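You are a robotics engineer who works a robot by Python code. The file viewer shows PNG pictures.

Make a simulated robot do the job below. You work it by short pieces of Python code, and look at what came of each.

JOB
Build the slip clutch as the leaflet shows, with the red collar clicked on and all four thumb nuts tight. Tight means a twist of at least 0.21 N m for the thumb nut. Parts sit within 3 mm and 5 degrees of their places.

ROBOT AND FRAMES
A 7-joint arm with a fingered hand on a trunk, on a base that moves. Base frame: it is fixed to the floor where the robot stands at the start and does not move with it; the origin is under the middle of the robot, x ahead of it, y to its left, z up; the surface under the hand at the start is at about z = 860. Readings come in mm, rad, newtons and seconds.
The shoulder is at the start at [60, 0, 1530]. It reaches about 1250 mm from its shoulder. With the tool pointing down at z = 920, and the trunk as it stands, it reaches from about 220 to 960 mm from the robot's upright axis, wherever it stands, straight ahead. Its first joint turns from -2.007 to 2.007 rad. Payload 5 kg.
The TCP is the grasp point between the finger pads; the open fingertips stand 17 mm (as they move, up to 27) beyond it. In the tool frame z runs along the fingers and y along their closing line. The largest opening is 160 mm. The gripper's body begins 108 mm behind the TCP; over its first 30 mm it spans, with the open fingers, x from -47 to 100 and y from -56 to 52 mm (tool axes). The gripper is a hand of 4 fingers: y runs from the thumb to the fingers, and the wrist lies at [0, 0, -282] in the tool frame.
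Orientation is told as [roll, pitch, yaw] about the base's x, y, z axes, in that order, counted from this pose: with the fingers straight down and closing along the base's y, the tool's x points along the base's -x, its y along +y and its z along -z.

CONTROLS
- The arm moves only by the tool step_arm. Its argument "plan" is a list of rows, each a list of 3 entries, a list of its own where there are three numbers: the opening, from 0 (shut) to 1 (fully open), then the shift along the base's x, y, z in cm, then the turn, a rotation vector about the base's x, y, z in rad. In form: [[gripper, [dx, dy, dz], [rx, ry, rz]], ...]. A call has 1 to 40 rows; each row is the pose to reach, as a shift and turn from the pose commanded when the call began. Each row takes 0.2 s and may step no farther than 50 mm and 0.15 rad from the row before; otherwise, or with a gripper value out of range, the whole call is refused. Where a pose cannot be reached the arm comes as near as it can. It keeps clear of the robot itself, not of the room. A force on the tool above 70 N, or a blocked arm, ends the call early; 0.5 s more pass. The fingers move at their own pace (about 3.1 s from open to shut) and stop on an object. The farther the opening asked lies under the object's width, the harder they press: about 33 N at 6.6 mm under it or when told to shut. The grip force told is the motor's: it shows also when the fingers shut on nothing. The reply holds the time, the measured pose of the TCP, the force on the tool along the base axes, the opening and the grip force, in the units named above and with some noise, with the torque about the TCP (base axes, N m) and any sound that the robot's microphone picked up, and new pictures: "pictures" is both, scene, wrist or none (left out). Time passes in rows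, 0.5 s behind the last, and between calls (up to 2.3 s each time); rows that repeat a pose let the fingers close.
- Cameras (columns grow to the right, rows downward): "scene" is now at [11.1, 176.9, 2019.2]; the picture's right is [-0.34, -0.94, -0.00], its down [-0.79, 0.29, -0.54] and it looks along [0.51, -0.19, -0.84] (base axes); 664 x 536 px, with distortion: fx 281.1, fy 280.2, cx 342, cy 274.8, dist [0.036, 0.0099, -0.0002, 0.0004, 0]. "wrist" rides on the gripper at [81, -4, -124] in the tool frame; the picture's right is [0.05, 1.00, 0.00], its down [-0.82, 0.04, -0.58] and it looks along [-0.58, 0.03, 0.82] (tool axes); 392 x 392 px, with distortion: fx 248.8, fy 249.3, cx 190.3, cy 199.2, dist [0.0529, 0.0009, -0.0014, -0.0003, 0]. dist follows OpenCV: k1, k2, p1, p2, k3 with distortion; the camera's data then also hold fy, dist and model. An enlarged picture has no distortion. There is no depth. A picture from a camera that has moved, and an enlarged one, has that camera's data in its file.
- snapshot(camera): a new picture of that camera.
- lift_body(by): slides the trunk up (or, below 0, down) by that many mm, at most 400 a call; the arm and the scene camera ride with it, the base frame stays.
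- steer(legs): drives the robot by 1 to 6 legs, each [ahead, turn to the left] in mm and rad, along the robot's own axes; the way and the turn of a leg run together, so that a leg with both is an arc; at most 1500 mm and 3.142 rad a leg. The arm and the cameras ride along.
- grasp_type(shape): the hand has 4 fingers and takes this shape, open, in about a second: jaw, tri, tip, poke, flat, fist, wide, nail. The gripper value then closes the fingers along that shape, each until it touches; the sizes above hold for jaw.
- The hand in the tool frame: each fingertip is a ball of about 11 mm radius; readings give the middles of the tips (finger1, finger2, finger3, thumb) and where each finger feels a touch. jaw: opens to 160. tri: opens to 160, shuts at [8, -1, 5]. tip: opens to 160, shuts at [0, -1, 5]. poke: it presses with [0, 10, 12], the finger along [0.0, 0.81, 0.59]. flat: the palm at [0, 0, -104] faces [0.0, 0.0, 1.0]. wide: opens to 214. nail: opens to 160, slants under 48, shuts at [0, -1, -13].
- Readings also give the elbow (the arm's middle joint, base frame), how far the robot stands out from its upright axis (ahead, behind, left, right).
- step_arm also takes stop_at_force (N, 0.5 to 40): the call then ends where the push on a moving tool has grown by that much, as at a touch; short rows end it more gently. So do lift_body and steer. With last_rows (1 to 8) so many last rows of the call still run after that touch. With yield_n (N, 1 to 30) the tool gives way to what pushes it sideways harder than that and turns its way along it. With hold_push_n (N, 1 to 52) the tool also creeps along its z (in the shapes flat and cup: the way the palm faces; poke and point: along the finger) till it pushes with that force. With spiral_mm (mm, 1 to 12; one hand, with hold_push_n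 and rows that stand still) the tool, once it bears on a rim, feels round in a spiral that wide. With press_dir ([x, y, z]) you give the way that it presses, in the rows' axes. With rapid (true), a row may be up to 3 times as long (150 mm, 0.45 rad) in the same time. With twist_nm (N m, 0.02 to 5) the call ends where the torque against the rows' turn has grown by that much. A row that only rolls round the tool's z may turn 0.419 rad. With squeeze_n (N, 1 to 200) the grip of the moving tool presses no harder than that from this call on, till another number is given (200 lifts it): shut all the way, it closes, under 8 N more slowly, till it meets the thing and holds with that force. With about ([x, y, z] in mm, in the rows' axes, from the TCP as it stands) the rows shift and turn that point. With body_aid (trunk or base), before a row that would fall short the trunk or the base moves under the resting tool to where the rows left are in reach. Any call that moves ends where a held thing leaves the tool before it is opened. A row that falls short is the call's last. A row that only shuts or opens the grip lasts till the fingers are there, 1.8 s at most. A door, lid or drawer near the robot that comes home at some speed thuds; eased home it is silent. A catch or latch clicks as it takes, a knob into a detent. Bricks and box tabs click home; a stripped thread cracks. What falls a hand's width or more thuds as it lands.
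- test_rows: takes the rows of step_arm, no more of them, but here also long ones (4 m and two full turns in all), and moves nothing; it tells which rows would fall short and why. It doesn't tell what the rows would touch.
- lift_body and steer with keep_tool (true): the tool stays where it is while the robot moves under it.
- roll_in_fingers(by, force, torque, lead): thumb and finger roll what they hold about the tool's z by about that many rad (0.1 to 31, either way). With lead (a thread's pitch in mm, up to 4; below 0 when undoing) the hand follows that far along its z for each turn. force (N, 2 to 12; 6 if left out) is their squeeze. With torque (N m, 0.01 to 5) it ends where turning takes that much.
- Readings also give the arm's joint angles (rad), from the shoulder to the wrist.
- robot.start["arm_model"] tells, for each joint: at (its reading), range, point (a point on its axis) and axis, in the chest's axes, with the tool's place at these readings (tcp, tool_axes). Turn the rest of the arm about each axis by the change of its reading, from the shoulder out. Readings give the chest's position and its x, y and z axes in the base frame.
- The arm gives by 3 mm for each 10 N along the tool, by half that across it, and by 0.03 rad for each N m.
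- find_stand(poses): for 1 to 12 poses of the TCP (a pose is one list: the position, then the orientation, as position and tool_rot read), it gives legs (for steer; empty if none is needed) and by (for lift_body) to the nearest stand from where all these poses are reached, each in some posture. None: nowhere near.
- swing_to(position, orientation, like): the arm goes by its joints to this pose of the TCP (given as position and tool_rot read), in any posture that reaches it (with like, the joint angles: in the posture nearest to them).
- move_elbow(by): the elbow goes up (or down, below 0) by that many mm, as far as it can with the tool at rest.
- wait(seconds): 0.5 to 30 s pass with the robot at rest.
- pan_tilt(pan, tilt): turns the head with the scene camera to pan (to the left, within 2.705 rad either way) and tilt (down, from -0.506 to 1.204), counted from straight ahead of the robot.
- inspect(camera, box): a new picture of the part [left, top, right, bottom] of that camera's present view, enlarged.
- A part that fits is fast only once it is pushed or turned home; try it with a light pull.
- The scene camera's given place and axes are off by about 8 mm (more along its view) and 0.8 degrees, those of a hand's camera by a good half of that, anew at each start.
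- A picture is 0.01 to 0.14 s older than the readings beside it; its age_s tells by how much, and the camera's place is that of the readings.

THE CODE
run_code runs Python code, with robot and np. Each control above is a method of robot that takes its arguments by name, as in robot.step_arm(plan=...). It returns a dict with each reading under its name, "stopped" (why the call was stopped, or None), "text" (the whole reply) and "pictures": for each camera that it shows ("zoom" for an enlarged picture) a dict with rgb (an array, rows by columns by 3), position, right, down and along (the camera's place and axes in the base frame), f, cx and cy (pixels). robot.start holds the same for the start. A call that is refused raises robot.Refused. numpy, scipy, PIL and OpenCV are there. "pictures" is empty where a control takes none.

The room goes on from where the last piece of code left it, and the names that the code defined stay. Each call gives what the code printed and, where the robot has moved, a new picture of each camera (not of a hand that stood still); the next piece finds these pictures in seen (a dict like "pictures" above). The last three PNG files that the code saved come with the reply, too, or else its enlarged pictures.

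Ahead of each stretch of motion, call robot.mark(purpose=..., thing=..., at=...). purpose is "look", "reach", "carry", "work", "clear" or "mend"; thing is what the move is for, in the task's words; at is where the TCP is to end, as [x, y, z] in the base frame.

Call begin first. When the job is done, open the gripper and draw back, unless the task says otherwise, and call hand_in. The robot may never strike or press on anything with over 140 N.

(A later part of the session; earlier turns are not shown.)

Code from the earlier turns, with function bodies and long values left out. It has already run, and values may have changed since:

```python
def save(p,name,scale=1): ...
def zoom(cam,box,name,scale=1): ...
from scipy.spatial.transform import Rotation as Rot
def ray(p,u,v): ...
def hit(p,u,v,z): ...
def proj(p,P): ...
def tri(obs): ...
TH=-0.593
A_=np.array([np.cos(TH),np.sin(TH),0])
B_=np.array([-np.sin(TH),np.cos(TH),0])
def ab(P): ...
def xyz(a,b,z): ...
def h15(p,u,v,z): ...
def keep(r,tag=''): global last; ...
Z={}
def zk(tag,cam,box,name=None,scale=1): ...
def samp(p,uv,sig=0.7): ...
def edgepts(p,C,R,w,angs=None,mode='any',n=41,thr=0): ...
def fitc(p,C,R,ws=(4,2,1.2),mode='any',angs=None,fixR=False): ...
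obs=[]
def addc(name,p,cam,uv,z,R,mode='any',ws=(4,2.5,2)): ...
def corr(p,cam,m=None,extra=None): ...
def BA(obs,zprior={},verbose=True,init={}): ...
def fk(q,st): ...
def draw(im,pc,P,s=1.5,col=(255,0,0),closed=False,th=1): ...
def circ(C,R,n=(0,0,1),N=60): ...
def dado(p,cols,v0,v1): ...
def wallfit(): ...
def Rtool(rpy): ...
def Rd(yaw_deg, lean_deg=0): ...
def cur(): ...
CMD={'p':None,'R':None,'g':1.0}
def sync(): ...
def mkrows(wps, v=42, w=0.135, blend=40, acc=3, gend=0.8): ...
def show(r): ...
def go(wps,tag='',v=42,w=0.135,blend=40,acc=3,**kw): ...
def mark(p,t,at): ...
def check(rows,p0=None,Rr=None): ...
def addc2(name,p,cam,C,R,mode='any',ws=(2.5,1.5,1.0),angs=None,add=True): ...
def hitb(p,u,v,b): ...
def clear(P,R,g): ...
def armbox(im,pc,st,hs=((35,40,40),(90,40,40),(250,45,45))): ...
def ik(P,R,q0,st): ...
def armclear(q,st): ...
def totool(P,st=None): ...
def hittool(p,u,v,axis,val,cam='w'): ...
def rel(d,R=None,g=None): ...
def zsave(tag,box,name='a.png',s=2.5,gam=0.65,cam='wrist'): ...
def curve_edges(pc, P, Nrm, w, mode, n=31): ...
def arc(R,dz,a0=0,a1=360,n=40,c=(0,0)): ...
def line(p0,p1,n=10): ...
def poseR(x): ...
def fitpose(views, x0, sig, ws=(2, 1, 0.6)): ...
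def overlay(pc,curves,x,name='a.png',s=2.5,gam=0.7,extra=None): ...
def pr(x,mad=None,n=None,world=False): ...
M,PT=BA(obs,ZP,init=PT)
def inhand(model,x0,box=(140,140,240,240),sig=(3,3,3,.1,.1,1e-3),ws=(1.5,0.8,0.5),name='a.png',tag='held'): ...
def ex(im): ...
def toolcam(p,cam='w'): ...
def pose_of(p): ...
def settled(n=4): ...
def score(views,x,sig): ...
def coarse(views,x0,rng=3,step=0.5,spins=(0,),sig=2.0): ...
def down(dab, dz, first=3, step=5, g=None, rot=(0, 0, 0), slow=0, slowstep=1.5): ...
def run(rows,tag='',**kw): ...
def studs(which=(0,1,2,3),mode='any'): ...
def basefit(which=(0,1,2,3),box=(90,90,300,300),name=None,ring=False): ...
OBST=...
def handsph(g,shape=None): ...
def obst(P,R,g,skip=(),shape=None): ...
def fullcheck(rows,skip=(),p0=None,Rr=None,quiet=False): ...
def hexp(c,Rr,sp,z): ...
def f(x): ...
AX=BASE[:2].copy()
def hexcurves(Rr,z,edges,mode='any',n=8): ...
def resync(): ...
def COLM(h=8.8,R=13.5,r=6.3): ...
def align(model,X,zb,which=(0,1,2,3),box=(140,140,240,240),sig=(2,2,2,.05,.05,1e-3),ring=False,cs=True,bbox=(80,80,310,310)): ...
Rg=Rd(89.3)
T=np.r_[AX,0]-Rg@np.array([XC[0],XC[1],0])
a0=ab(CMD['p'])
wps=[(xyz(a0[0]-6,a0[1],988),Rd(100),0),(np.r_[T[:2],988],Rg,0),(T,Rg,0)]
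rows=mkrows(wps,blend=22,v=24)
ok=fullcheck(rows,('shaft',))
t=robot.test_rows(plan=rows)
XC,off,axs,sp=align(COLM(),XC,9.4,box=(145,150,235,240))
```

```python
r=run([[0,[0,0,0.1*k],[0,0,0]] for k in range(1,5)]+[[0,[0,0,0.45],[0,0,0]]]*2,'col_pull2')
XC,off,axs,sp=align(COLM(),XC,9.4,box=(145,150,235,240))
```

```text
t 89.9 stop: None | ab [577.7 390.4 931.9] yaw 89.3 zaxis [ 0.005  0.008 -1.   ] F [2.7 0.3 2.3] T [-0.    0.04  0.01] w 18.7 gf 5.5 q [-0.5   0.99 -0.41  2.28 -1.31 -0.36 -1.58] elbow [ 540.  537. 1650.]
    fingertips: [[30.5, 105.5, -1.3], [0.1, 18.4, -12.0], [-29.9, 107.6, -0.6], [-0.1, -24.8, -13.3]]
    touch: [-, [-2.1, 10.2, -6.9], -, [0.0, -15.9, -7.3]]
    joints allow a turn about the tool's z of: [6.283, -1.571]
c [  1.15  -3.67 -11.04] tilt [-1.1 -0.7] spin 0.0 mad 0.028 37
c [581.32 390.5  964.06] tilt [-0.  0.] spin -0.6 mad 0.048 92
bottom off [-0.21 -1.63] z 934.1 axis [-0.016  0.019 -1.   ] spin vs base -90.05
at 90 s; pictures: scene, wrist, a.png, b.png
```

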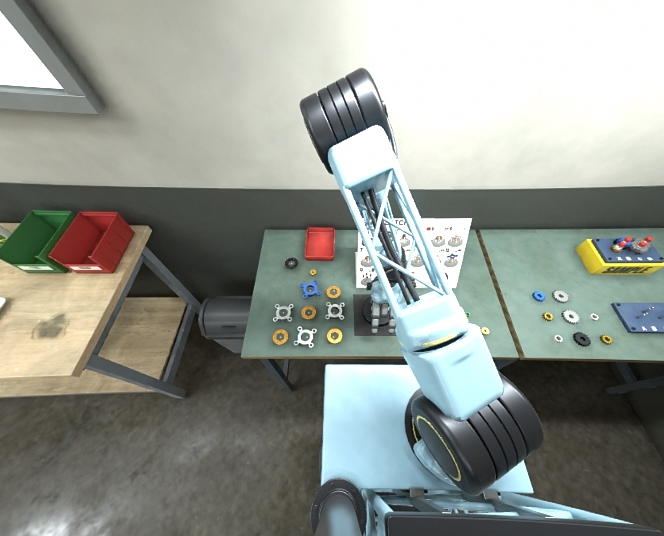

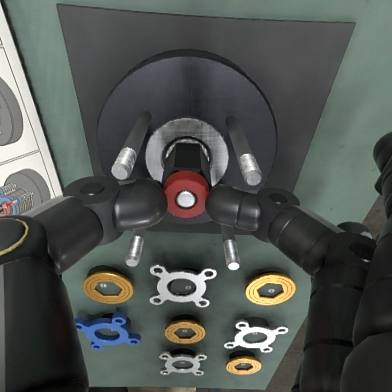

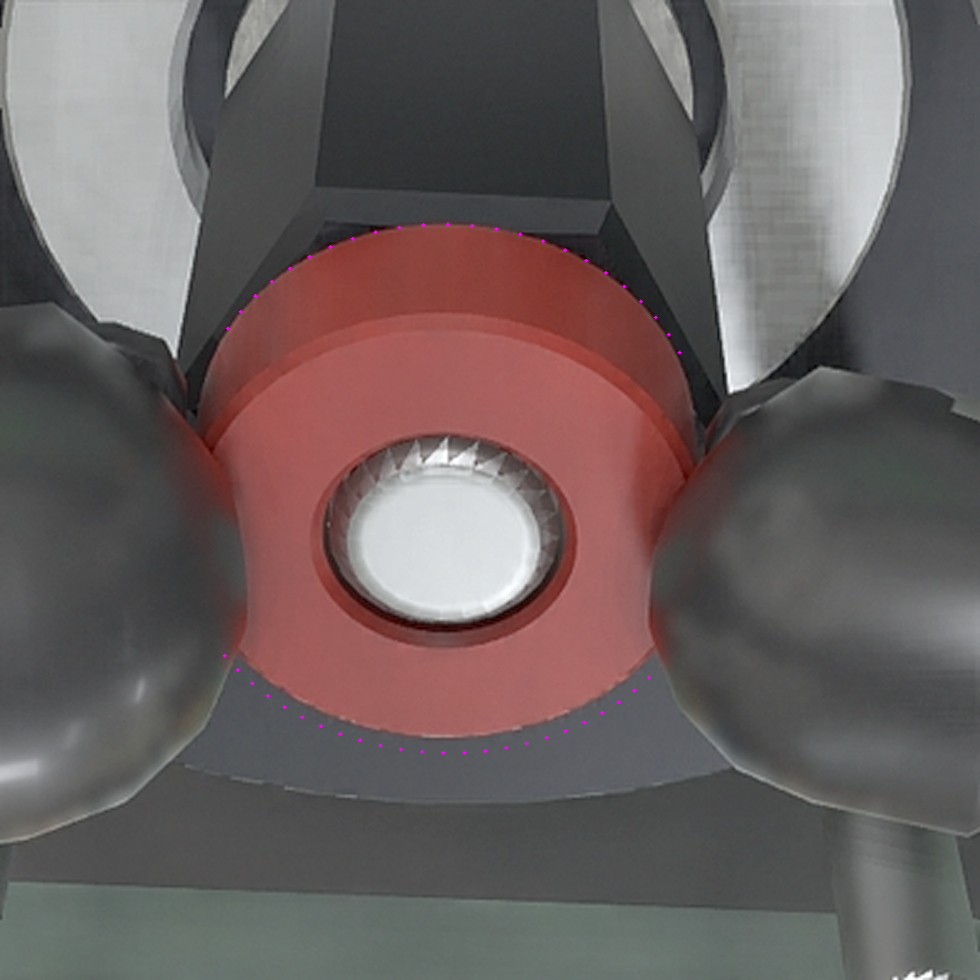

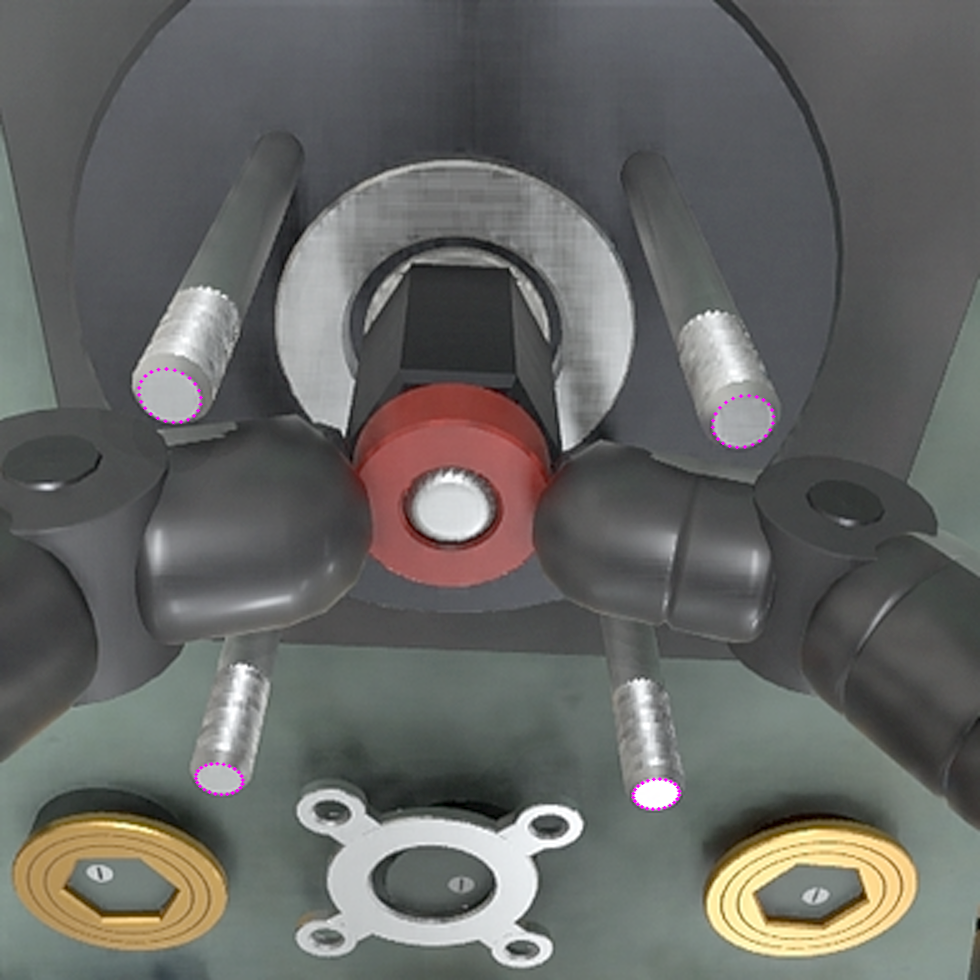

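```python
p1=zsave('d_low1',[70,250,220,385],'a.png',gam=0.9);p2=zsave('d_low2',[170,250,320,385],'b.png',gam=0.9)
addc2('scD4',p1,'w',PT['scD4'],3.6,'fall',(2,1));addc2('scP3',p1,'w',PT['scP3'],3.6,'fall',(2,1));addc2('scD2',p2,'w',PT['scD2'],3.6,'fall',(2,1));addc2('scD3',p1,'w',PT['scD3'],3.6,'fall',(2,1))
pc=corr(Z['d1_w2'],'w')
def radial(pc,C,r0,r1,angs=np.linspace(0,2*np.pi,90)):
    rs=np.arange(r0,r1,0.1);P=np.array(C)+(rs[:,None,None]*np.stack([np.cos(angs),np.sin(angs),0*angs],1)[None]);return rs,samp(pc,proj(pc,P.reshape(-1,3))).reshape(len(rs),-1,3)
C=hit(pc,159/2,232/2,876)
for R_ in(20.5,24.5):
    f=fitc(pc,C,R_,(1.5,.6),'dark');print('groove',ab(f['C']),f['R'],f['mad'])
C=f['C'];f=fitc(pc,C,29,(1.5,.6),(1,0,-1));print('outer',ab(f['C']),f['R'],f['mad'])
V=np.array([hit(pc,u/2,v/2,876) for u,v in [(177,165),(220,226),(199,293),(141,303),(95,246),(114,177)]]);print(np.linalg.norm(V-C,axis=1),np.degrees(np.arctan2((V-C)@B_,(V-C)@A_)))
C=hit(pc,538/2,185/2,876)
for R_,m in((18,'rise'),(29,'fall')):
    f=fitc(pc,C,R_,(2,1),m);print('plate',ab(f['C']),f['R'],f['mad'])
for uv in[(436,56),(663,53),(630,309),(423,314)]:
    g=fitc(pc,hit(pc,uv[0]/2,uv[1]/2,876),4.8,(1.2,.6),'rise');h=fitc(pc,g['C'],8.5,(1.2,.6),'fall');print('ear',np.linalg.norm(h['C']-f['C']),g['R'],h['R'])
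```

```text
scD4 w [674.85 569.84 872.56] R 3.59 mad 0.09 n 71
scP3 w [573.97 570.2  873.12] R 3.59 mad 0.10 n 72
scD2 w [473.2  570.89 871.21] R 3.37 mad 0.37 n 44
scD3 w [574.46 669.45 870.94] R 4.04 mad 0.35 n 40
groove [575.083 669.431 876.   ] 19.992606122051388 0.0789014067362448
groove [575.081 669.457 876.   ] 24.473402091177416 0.06190407146303123
outer [574.868 669.306 876.   ] 28.850050456648525 0.06322381768587881
[16.869 17.157 17.372 16.859 16.649 16.428] [-122.487  176.728  118.175   61.997   -1.35   -62.355]
plate [474.772 676.955 876.   ] 17.807431885131717 0.042387131431361524
plate [474.851 676.989 876.   ] 28.513865451325618 0.09337086122645388
ear 40.072627453583706 5.279165249299583 8.716144464717514
ear 40.072551589455884 5.3311314677982296 8.675948086422435
ear 40.03500310935903 5.30261049608021 8.679233897065123
ear 39.90967623959672 5.301019685814089 8.747252973760864
at 90 s; pictures: a.png, b.png
```

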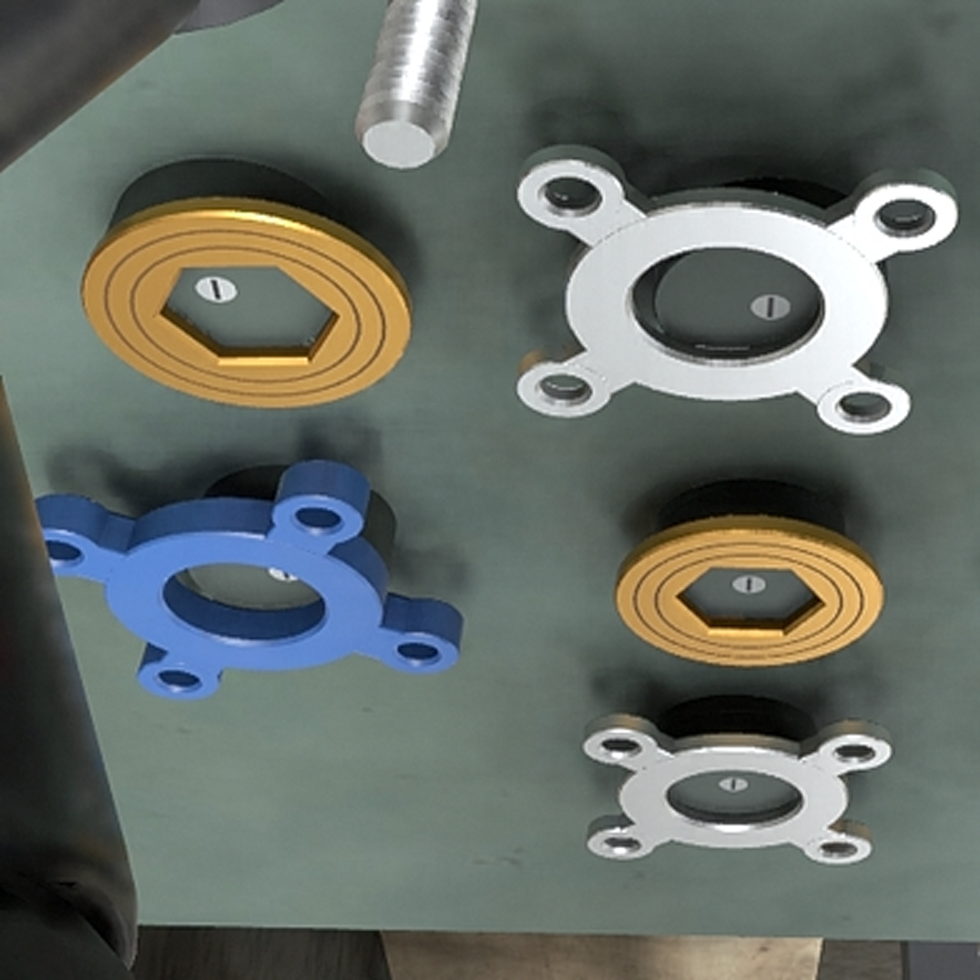

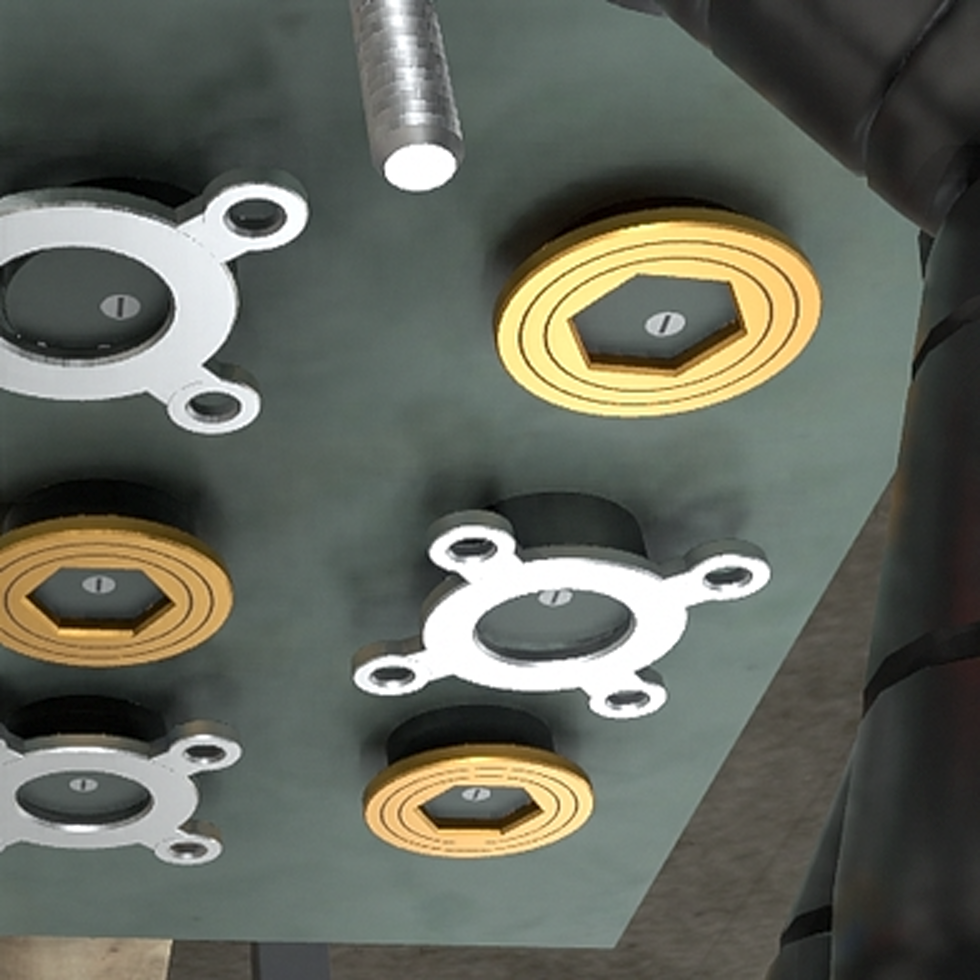

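```python
obs=[o for o in obs if not(o[0] in('scD2','scD3') and o[2] is p2 or o[0]=='scD3' and o[2] is p1)]
def DISC(sgn=1): return [(*arc(20,0,n=48),'dark'),(*arc(24.5,0,n=48),'dark')]+hexcurves(17.1,0,range(6),'any',6)
EAR=[(40*np.cos(t),40*np.sin(t)) for t in np.radians([45,135,225,315])]
def PLATE(mode='rise',mo='fall'): return [(*arc(5.3,0,n=14,c=c),mode) for c in EAR]+[(*arc(17.8,0,n=40),mode)]
ps=corr(Z['s3_left'],'s');PARTS={}
for n,uv,z in [('D1',(247,652),876),('D2',(718,646),876),('D3',(493,450),876),('D4',(709,279),876)]:
    x0=np.r_[hit(ps,uv[0]/1.5,uv[1]/1.5,z),0,0,TH]
    x=coarse([(ps,DISC())],x0,rng=2,step=1,spins=np.radians(np.arange(-28,30,4)),sig=1.0);x,mad,k=fitpose([(ps,DISC())],x,[3,3,.01,1e-4,1e-4,.1],(1.5,1));print(n,end=' ');pr(x,mad,k,True);PARTS[n]=x
for n,uv,z,m in [('P1',(274,450),876,'rise'),('P2',(462,652),876,'rise'),('P3',(721,436),876,'rise'),('B',(509,253),880,(-1,0,1))]:
    m=m if isinstance(m,str) else (1,0,-1)
    x0=np.r_[hit(ps,uv[0]/1.5,uv[1]/1.5,z),0,0,TH]
    x=coarse([(ps,PLATE(m))],x0,rng=2,step=1,spins=np.radians(np.arange(-24,25,1.5)),sig=1.0);x,mad,k=fitpose([(ps,PLATE(m))],x,[3,3,.01,1e-4,1e-4,.1],(1.5,1));print(n,end=' ');pr(x,mad,k,True);PARTS[n]=x
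def ex(im):
    for n,x in PARTS.items():
        for P,N,m in (DISC() if n[0]=='D' else PLATE()): draw(im,ps,x[:3]+P@poseR(x).T,1.5,col=(255,0,255))
overlay(ps,[],x,s=1.5,gam=1,extra=ex)
for k in list(OBST):
    if k in PARTS: OBST.pop(k)
def addpart(n):
    x=PARTS[n];c=ab(x[:3]);OBST[n]=(c[0],c[1],29,c[2])
    if n[0]!='D':
        for i,e in enumerate(EAR): q=ab(x[:3]+poseR(x)@[e[0],e[1],0]);OBST[n+'e%d'%i]=(q[0],q[1],9,c[2])
def own(n): return tuple(k for k in OBST if k==n or k.startswith(n+'e') or k=='pk'+n)
for n in PARTS: addpart(n);c=ab(PT['sc'+n]);OBST['pk'+n]=(c[0],c[1],23.5,872);print(n,'offset on its stand',(ab(PARTS[n][:3])-c)[:2].round(1))
w=corr(Z['d1_w1'],'w');f=fitc(w,hit(w,108/2,406/2,875),13.5,(2,1),(1,0.5,-1));print('nut3',ab(f['C']),f['R']);PT['nut3']=f['C'];OBST['nut3']=(*ab(f['C'])[:2],14,875)
```

```text
D1 c [475.5  770.81 876.  ] tilt [-0. -0.] spin -1.4 mad 0.085 122
D2 c [476.3  565.31 876.  ] tilt [-0. -0.] spin -5.5 mad 0.099 127
D3 c [574.44 669.19 876.  ] tilt [ 0. -0.] spin -1.0 mad 0.095 123
D4 c [667.3  570.06 876.  ] tilt [-0. -0.] spin 3.0 mad 0.105 120
P1 c [575.73 769.64 876.  ] tilt [ 0. -0.] spin -0.9 mad 0.15 58
P2 c [474.08 676.79 876.  ] tilt [ 0. -0.] spin -9.4 mad 0.111 76
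P3 c [581.32 564.08 876.  ] tilt [0. 0.] spin -3.4 mad 0.137 71
B c [680.54 665.56 880.  ] tilt [ 0. -0.] spin 15.6 mad 0.303 54
D1 offset on its stand [-0.5 -0.4]
D2 offset on its stand [ 3.  -5.1]
D3 offset on its stand [-0.8 -0.5]
D4 offset on its stand [-5.9  2.1]
P1 offset on its stand [-0.6 -0.3]
P2 offset on its stand [-0.7  6. ]
P3 offset on its stand [ 8.6 -5.1]
B offset on its stand [ 4.8 -3. ]
nut3 [767.632 660.034 875.   ] 13.61903051736161
at 90 s; pictures: a.png
```

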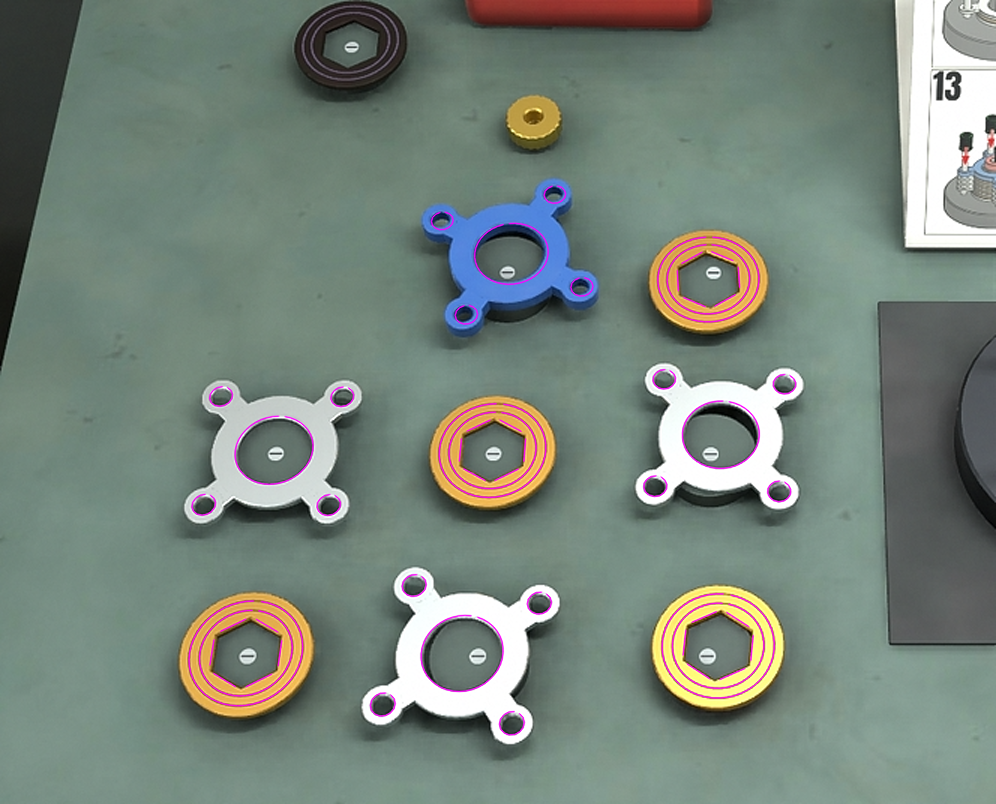

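```python
resync();OBST['hubin']=(580.1,390.1,16,941)
def pregrasp(n,yaw,z=906,yo=1.0): R=Rd(yaw);P=PARTS[n][:3]+R@np.array([0,yo,0]);P[2]=z;return P,R
def spin(n): return np.degrees(PARTS[n][5]-TH)
mark('clear','red collar',np.r_[CMD['p'][:2],1000])
g=0.25;rows=[[g,[0,0,0],[0,0,0]]];CMD['g']=g;rows+=mkrows([(np.r_[CMD['p'][:2],1000],None,0.28)],v=30,acc=2)
r=run(rows,'col_clear',squeeze_n=10)
p=zsave('c9',[150,100,230,180],'b.png')
r=keep(robot.grasp_type(shape='tip'),'tip');show(r);CMD['g']=1.0
P,R=pregrasp('D2',90+spin('D2'))
wps=[(xyz(500,520,995),R,0.62),(P+[0,0,30],R,0.46),(P,R,0.45)]
rows=mkrows(wps,blend=30);ok=fullcheck(rows,own('D2'));t=robot.test_rows(plan=rows);print(t['text'])
if ok>6 and t['text'].startswith('every'):
    mark('reach','friction disc 1',P);r=run(rows,'D2_pre');p=zsave('d2a',[120,95,270,245])
```

```text
t 92.6 stop: None | ab [576.1 390.4 998. ] yaw 89.2 zaxis [ 0.005  0.008 -1.   ] F [ 0.5 -0.   1.2] T [-0.03  0.03 -0.03] w 42.3 gf 0.1 q [-0.49  0.82 -0.42  2.34 -1.63 -0.31 -1.31] elbow [ 496.  510. 1719.]
    fingertips: [[30.1, 122.1, -10.9], [0.0, 33.1, -12.2], [-30.2, 123.2, -12.1], [0.3, -34.1, -14.2]]
    joints allow a turn about the tool's z of: [4.189, -2.793]
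t 93.5 stop: None | ab [576.2 390.5 997.7] yaw 89.3 zaxis [ 0.005  0.008 -1.   ] F [-0.1  0.4 -1.1] T [ 0.01 -0.01  0.01] w 159.2 gf 0.1 q [-0.49  0.82 -0.42  2.34 -1.63 -0.31 -1.31] elbow [ 499.  514. 1717.]
    fingertips: [[30.1, 122.1, -10.9], [0.4, 89.8, 6.2], [-30.2, 123.2, -12.1], [-0.1, -90.2, 5.3]]
rows 11 nearest part 25 P3e2 (row 10) leaflet/wall/table [ 77. 343.  29.]
every row is in reach
fingertips at the last pose, as now bent (base frame): [[597.0, 258.0, 917.0], [641.0, 261.0, 899.0], [634.0, 305.0, 918.0], [780.0, 147.0, 900.0]]
t 96.2 stop: None | ab [475.9 568.5 903.9] yaw 84.7 zaxis [-0.001 -0.002 -1.   ] F [ 0.4  0.  -0.1] T [ 0.02 -0.01 -0.02] w 75.2 gf 2.8 q [-0.94  1.04 -0.34  2.34 -0.98 -0.35 -1.36] elbow [ 427.  701. 1625.]
    fingertips: [[30.1, 121.0, -10.5], [0.4, 45.0, 5.9], [-29.8, 121.4, -11.5], [0.8, -53.0, 3.4]]
    joints allow a turn about the tool's z of: [6.283, -2.269]
at 96 s; pictures: scene, wrist, b.png, a.png
```

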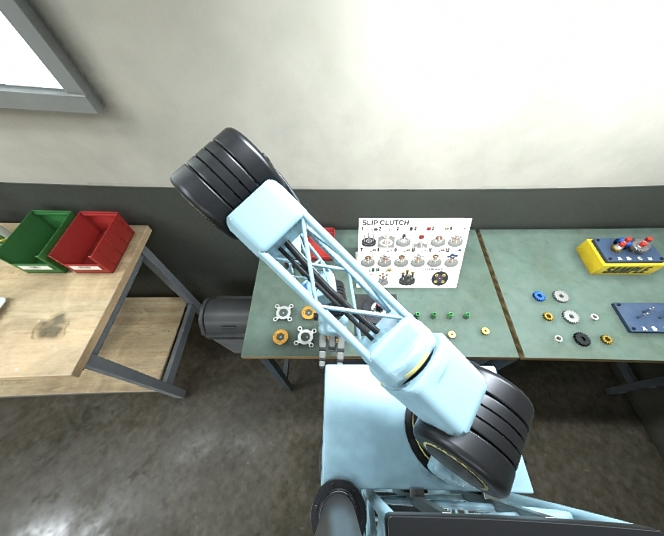

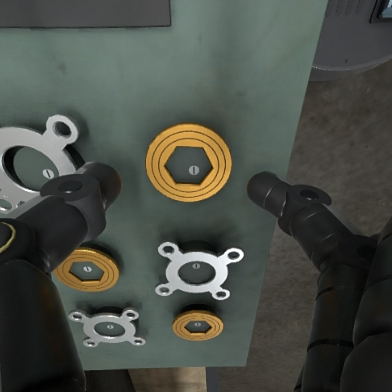

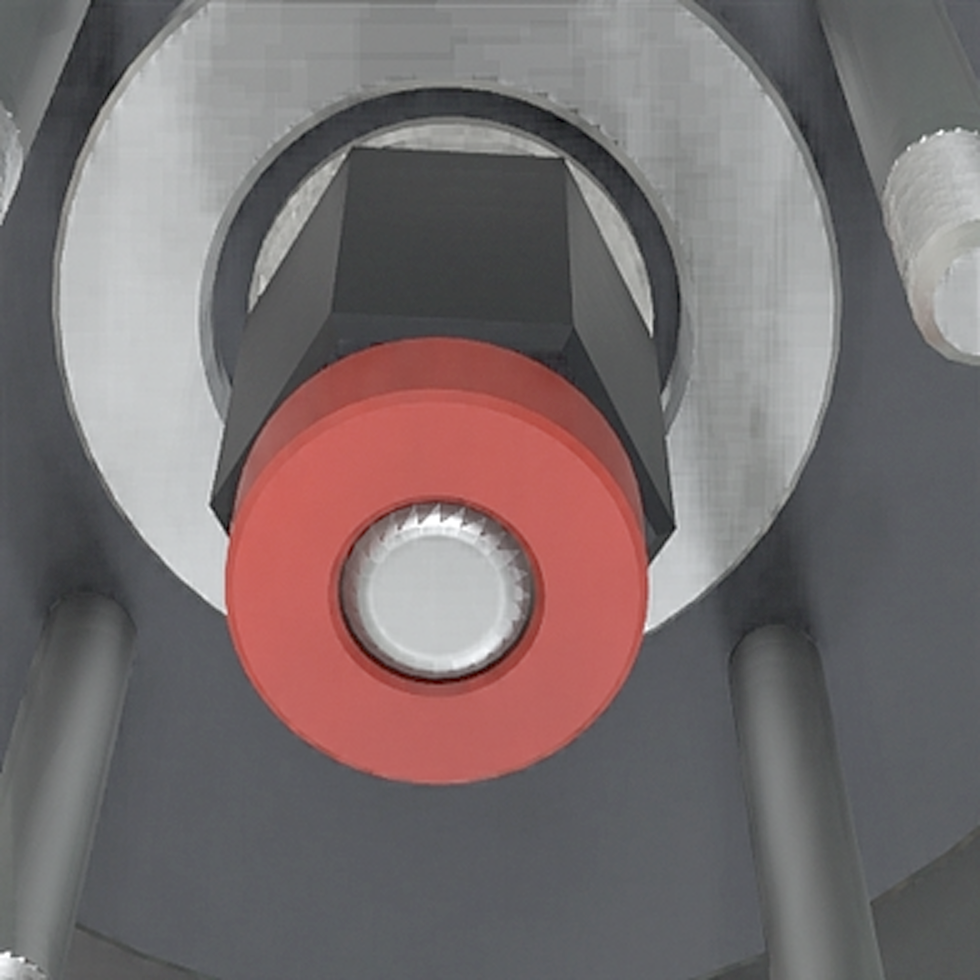

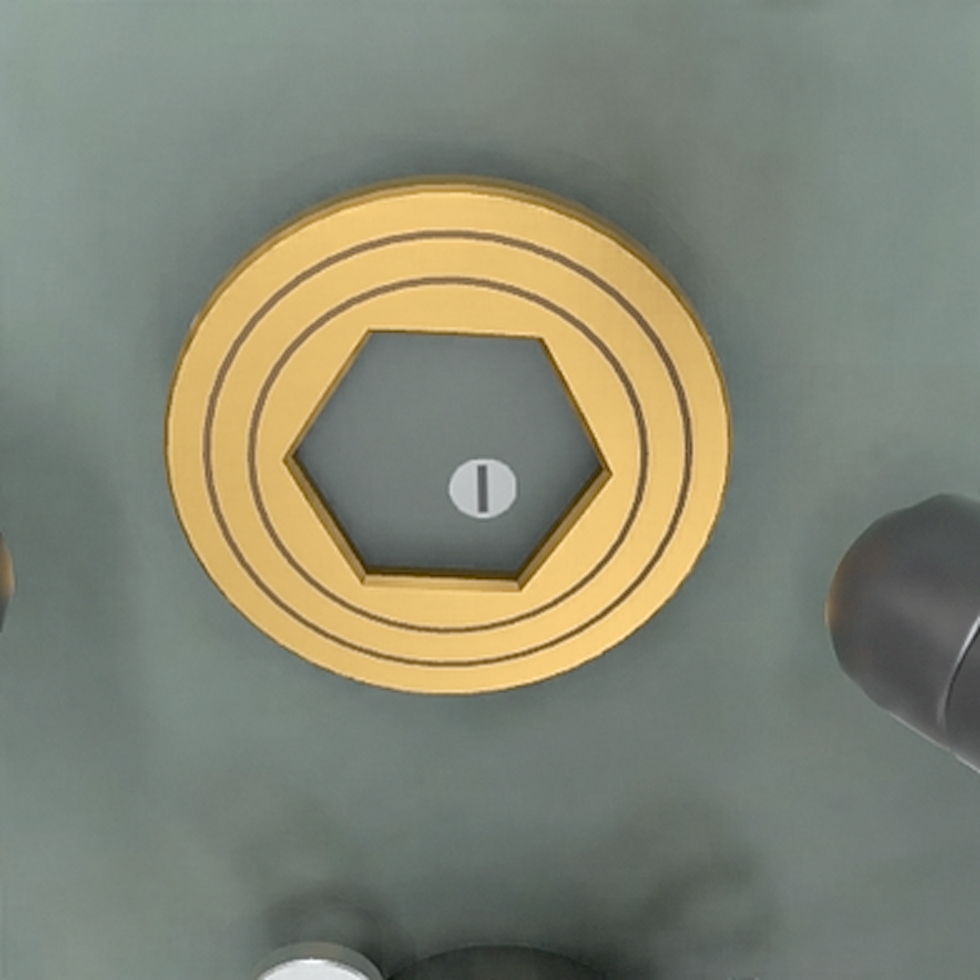

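```python
def DISC(): return [(*arc(20,0,n=48),'dark'),(*arc(24.5,0,n=48),'dark')]+hexcurves(17.0,0,range(6),'rise',6)
def seepart(n,model,box=(120,95,270,245),rng=4,name='a.png',zsig=2):
    p=zk('see','wrist',box);tc=toolcam(p);Ph,Rh=pose_of(p);Pm=(Ph+np.array(last['position']))/2
    x=PARTS[n];Rw=poseR(x);c=Rh.T@(x[:3]-Pm);xa=Rh.T@Rw[:,0];per=np.pi/3 if n[0]=='D' else np.pi/2
    sp=np.arctan2(xa[1],xa[0]);up=Rh.T@np.array([0,0,-1.])
    x0=np.r_[c,-up[1],up[0],sp];x0=coarse([(tc,model)],x0,rng=rng,step=0.8,sig=1.5)
    x,mad,k=fitpose([(tc,model)],x0,[3,3,zsig,.003,.003,.05],(1.2,.7,.4));pr(x,mad,k);overlay(tc,model,x,name,gam=1)
    print('world',ab(Pm+Rh@x[:3]).round(1),'tcp',ab(Pm).round(1));return x,Pm
x,Pm=seepart('D2',DISC())
pc=corr(Z['see'],'w');Ph,Rh=pose_of(Z['see']);C=Ph+Rh@x[:3]
f=fitc(pc,C,28.7,(1,.4),(1,0,-1),np.arctan2(Rh[1,0],Rh[0,0])+np.radians(np.linspace(90,270,30)));print('outer far',f['R'],ab(f['C']-C))
f=fitc(pc,PT['scD2']*[1,1,0]+[0,0,872],3.6,(2,1,.5),'fall');print('screw',ab(f['C']),f['R'])
```

```text
c [ 1.85 -2.26 26.04] tilt [ 0.1 -0.1] spin -90.1 mad 0.035 132
world [477.7 565.7 877.6] tcp [475.6 567.8 903.6]
outer far 28.624767982540476 [-0.017 -0.211  0.   ]
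screw [473.935 570.356 872.   ] 3.550320389603072
at 96 s; pictures: a.png
```

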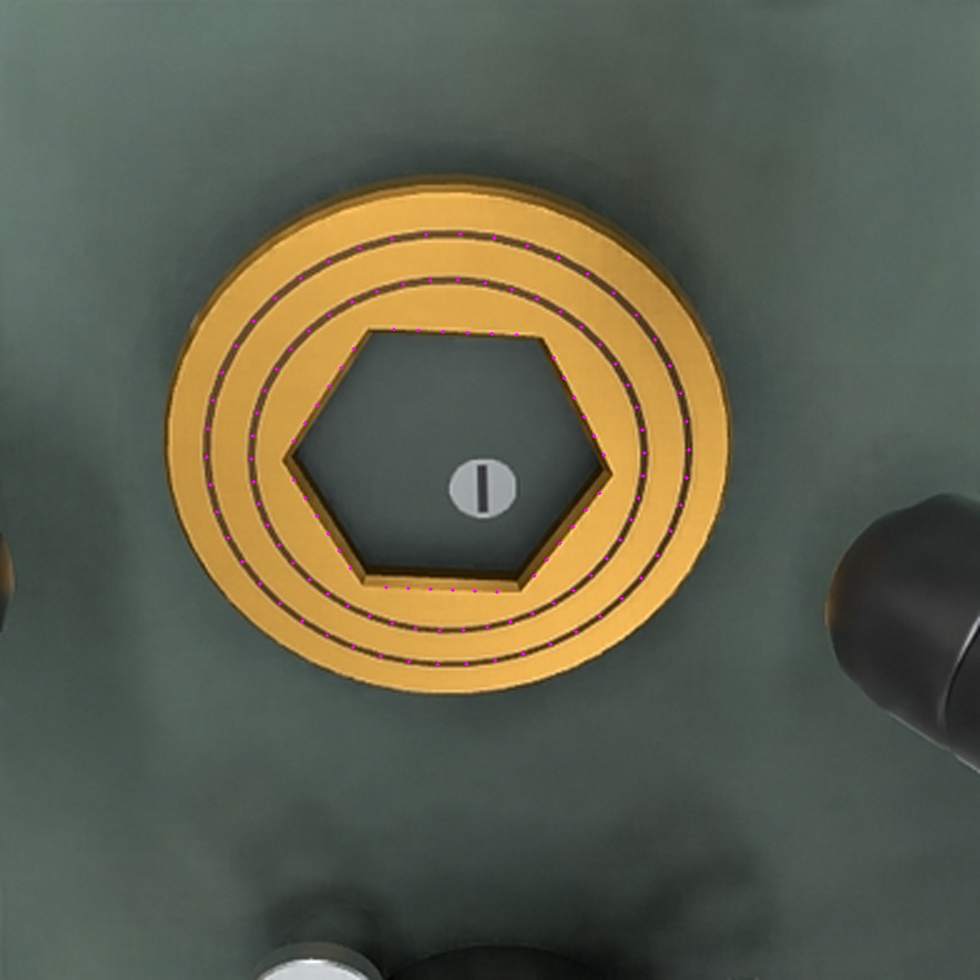

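```python
def grab(x,Pm,thing,ztop=2.0,g=0.43,sq=10,xo=-0.5,yo=1.8,lift=30):
    d=CMD['R']@np.array([x[0]+xo,x[1]+yo,x[2]-ztop]);CMD['p']=Pm.copy();T=Pm+d;print('to',ab(T).round(1))
    mark('reach',thing,T)
    rows=mkrows([(T,None,g)],v=12,acc=2);rows.append([0,rows[-1][1],rows[-1][2]])
    return run(rows,thing+' grip',squeeze_n=sq)
r=grab(x,Pm,'friction disc 1')
x0=np.r_[0.5,-1.8,2,x[3:]]
def held(model,x0,box=(125,130,255,260),name='a.png',rng=2.5,sig=(3,3,3,.1,.1,.1)):
    p=zk('held','wrist',box);tc=toolcam(p);x=coarse([(tc,model)],x0,rng=rng,sig=1.5) if rng else x0
    x,mad,k=fitpose([(tc,model)],x,sig,(1.2,.7,.4));pr(x,mad,k);overlay(tc,model,x,name,gam=0.9);return x
XD=held(DISC(),x0,box=(125,115,255,245))
```

```text
to [476.  566.4 879.6]
t 98.8 stop: None | ab [475.3 564.8 880. ] yaw 84.7 zaxis [ 0.001 -0.001 -1.   ] F [ 0.2  0.3 -0.7] T [-0.01 -0.02 -0.01] w 52.5 gf 10.0 q [-0.96  1.1  -0.35  2.31 -0.93 -0.39 -1.38] elbow [ 426.  713. 1595.]
    fingertips: [[29.8, 110.0, -3.2], [-0.4, 35.6, 5.4], [-29.7, 111.1, -4.3], [0.4, -39.7, 4.4]]
    touch: [-, [-0.2, 28.3, 5.4], -, [-2.3, -31.0, 5.5]]
    joints allow a turn about the tool's z of: [6.283, -2.269]
c [-1.97 -1.8   4.01] tilt [-0.5  0. ] spin -90.1 mad 0.023 132
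at 99 s; pictures: scene, wrist, a.png
```

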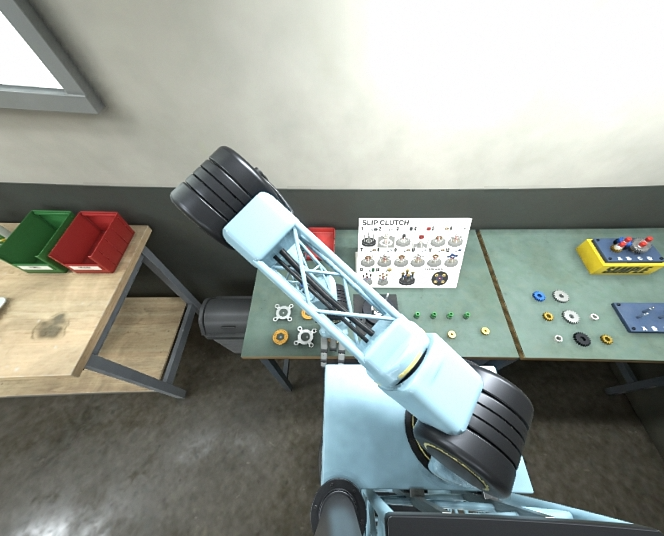

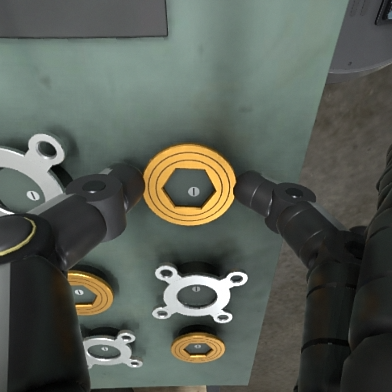

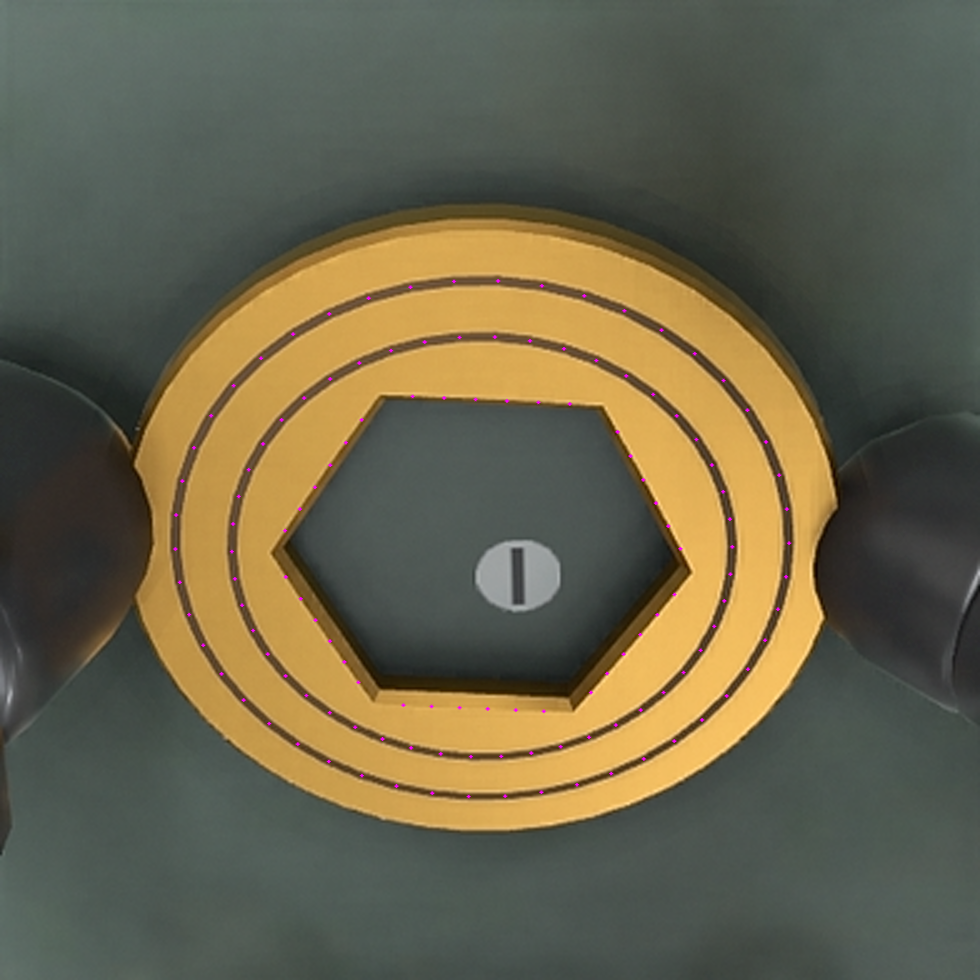

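```python
CMD['p']=xyz(475.7,564.1,881.7)
def tail(rows,dzs):
    g,s,rv=rows[-1];return rows+[[g,[s[0],s[1],s[2]-z/10],rv] for z in np.cumsum(dzs)]
def mkpath(wps,lift=(),ease=(12,9,6,3),v=40,blend=28,w=0.135,g=None):
    # slow straight lift, a flowing transfer, then an eased straight descent
    p0=CMD['p'].copy();g0=CMD['g'];rows=[[g0,[0,0,float(z)/10],[0,0,0]] for z in np.cumsum(lift)];up=float(np.sum(lift));dn=float(np.sum(ease))
    wps=list(wps);wps[-1]=(wps[-1][0]+np.array([0,0,dn]),)+tuple(wps[-1][1:])
    CMD['p']=p0+[0,0,up]
    try: mid=mkrows(wps,v=v,blend=blend,w=w,acc=2.5)
    finally: CMD['p']=p0
    rows+=[[a,[s[0],s[1],s[2]+up/10],rv] for a,s,rv in mid]
    return tail(rows,ease) if dn else rows
def carry(X,yaw,ztcp,thing,via=None,zc=1000,lift=(6,12),skip=(),tgt=None,v=36):
    Rg=Rd(yaw);tgt=AX if tgt is None else tgt;T=np.r_[tgt,0]-Rg@np.array([X[0],X[1],0]);T[2]=ztcp
    a0=ab(CMD['p']);t=ab(T);dv=t[:2]-a0[:2];L=np.linalg.norm(dv);m=t[:2]-dv/L*min(125,0.7*L)
    Rm=Rot.from_matrix(np.array([CMD['R'],Rg,Rg])).mean().as_matrix()
    wps=(via or [])+[(xyz(m[0],m[1],zc),Rm,0),(np.r_[T[:2],zc+4],Rg,0),(T,Rg,0)]
    rows=mkpath(wps,lift=lift,v=v);g=last['grip_width']/160
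    ok=fullcheck([[g,a,b] for _,a,b in rows[2:]],skip);t=robot.test_rows(plan=rows)['text'].split('\n')[0];print(t)
    if ok<3 or not t.startswith('every'): raise Exception('path not clear')
    mark('carry',thing,T);return run(rows,thing+' carry')
def drop(n):
    for k in own(n):
        if k!='pk'+n: OBST.pop(k)
drop('D2')
r=carry(XD,89.3,954,'friction disc 1',skip=('hubin','shaft'))
print('cmd',ab(CMD['p']))
XD,off,axs,sp=align(DISC(),XD,4,box=(125,115,255,245),sig=(2,2,2,.1,.1,.05))
```

```text
rows 13 nearest part 11 st1 (row 10) leaflet/wall/table [ 96. 383.  34.]
every row is in reach
t 102.3 stop: None | ab [578.4 388.1 953.9] yaw 89.5 zaxis [-0.003 -0.007 -1.   ] F [ 0.5  0.3 -0.4] T [0.01 0.04 0.01] w 52.0 gf 10.5 q [-0.49  0.93 -0.4   2.3  -1.44 -0.31 -1.48] elbow [ 524.  525. 1675.]
    fingertips: [[29.9, 95.8, 4.1], [-0.4, 35.6, 5.4], [-30.3, 100.1, 2.3], [0.4, -39.7, 4.4]]
    touch: [-, [-1.8, 28.4, 6.3], -, [-1.9, -28.4, 6.2]]
    joints allow a turn about the tool's z of: [6.283, -1.571]
cmd [578.273 388.156 954.   ]
c [-2.2  -1.64  4.41] tilt [-0.5  0.2] spin -90.0 mad 0.026 132
c [581.31 390.12 962.99] tilt [0. 0.] spin -0.6 mad 0.059 86
bottom off [-1.84 -0.42] z 945.2 axis [-0.012 -0.01  -1.   ] spin vs base 0.11
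at 102 s; pictures: scene, wrist, a.png, b.png
```

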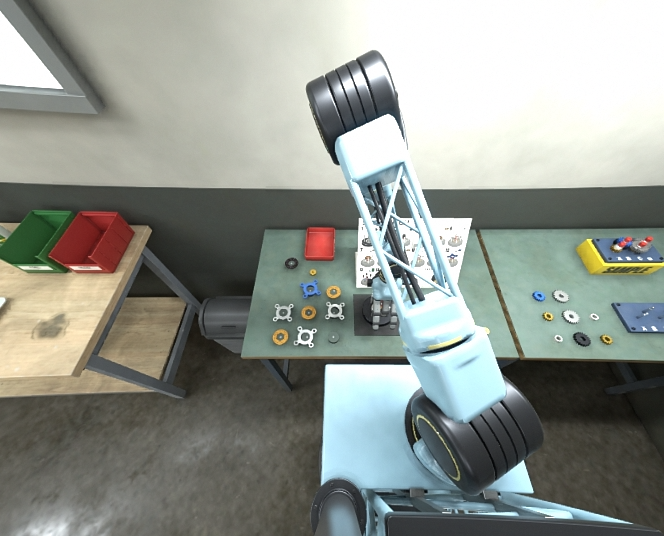

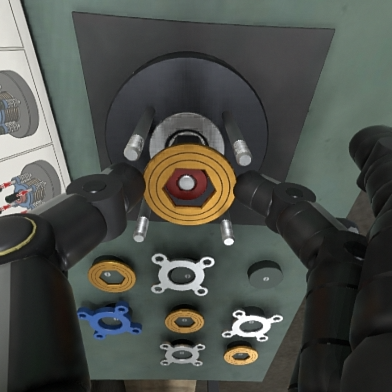

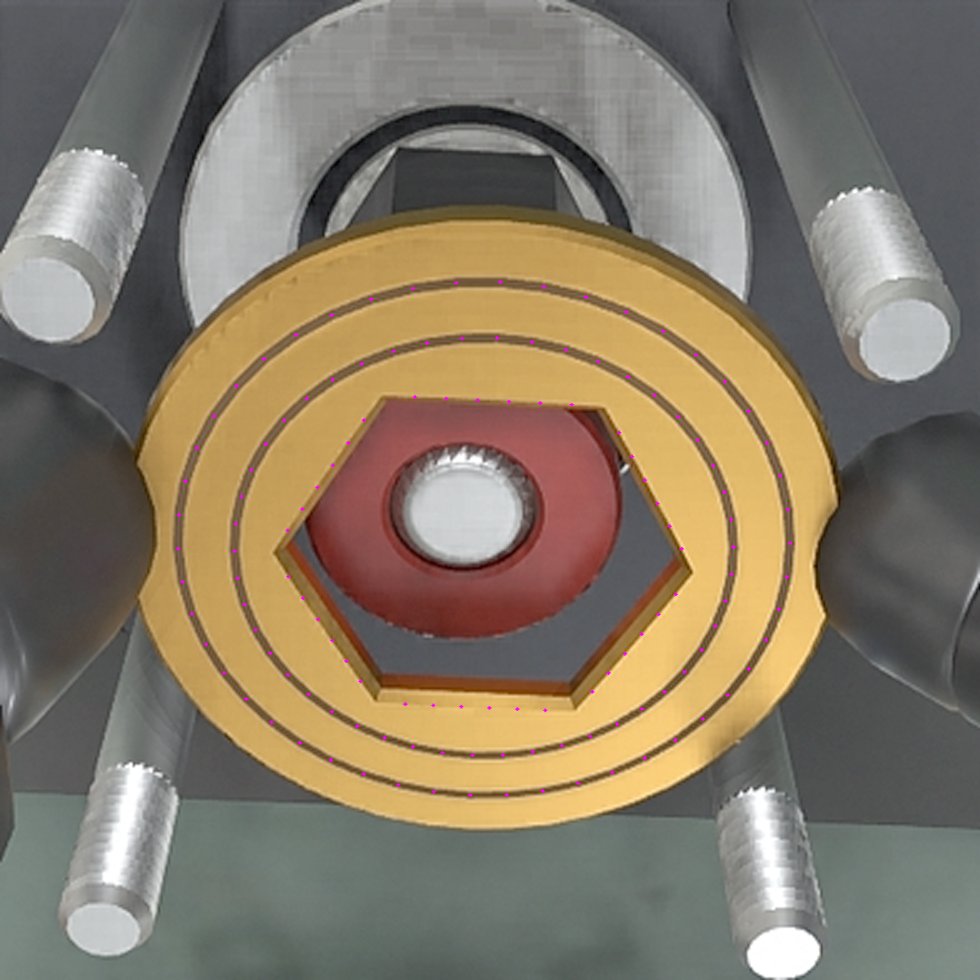

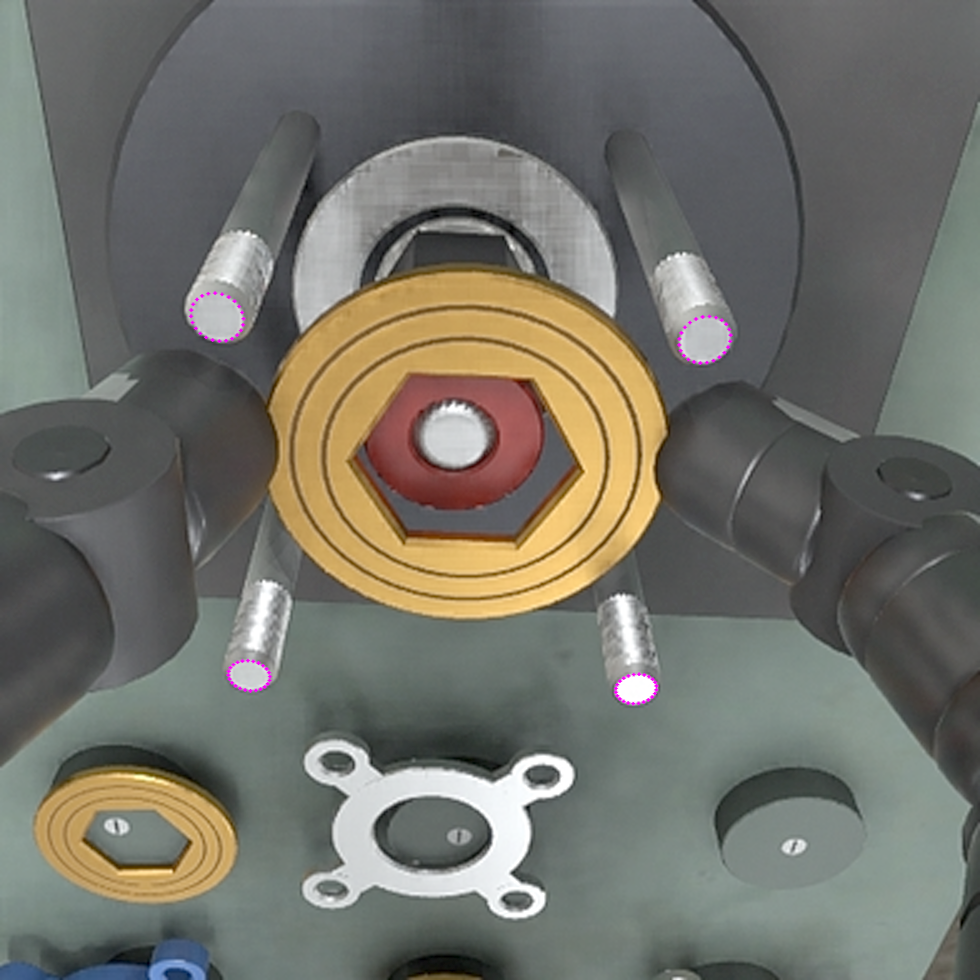

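```python
AX90=xyz(581.4,390.7,0)[:2]
mark('carry','friction disc 1',CMD['p']-[0,0,46])
r=run(down(-off[:2],46,first=1,step=4),'D2_down',stop_at_force=4)
XD,off,axs,sp=align(DISC(),XD,4,box=(125,115,255,245),sig=(2,2,2,.1,.1,.05))
```

```text
t 105.2 stop: None | ab [580.4 389.8 907.2] yaw 89.5 zaxis [-0.004 -0.009 -1.   ] F [ 1.  -1.   0.3] T [-0.02 -0.03  0.  ] w 51.9 gf 9.7 q [-0.51  1.04 -0.4   2.25 -1.27 -0.36 -1.61] elbow [ 548.  547. 1624.]
    fingertips: [[29.9, 95.8, 4.1], [-0.4, 35.6, 5.4], [-30.3, 100.1, 2.3], [0.4, -39.7, 4.4]]
    touch: [-, [-1.0, 27.5, 5.7], -, [-2.5, -28.8, 7.3]]
    joints allow a turn about the tool's z of: [6.283, -1.571]
c [-2.24 -1.61  4.68] tilt [-0.9  1.4] spin -89.9 mad 0.032 100
c [581.33 391.15 962.37] tilt [-0.  0.] spin -0.5 mad 0.058 69
bottom off [0.18 0.47] z 898.9 axis [-0.018 -0.034 -0.999] spin vs base -0.05
at 105 s; pictures: scene, wrist, a.png, b.png
```

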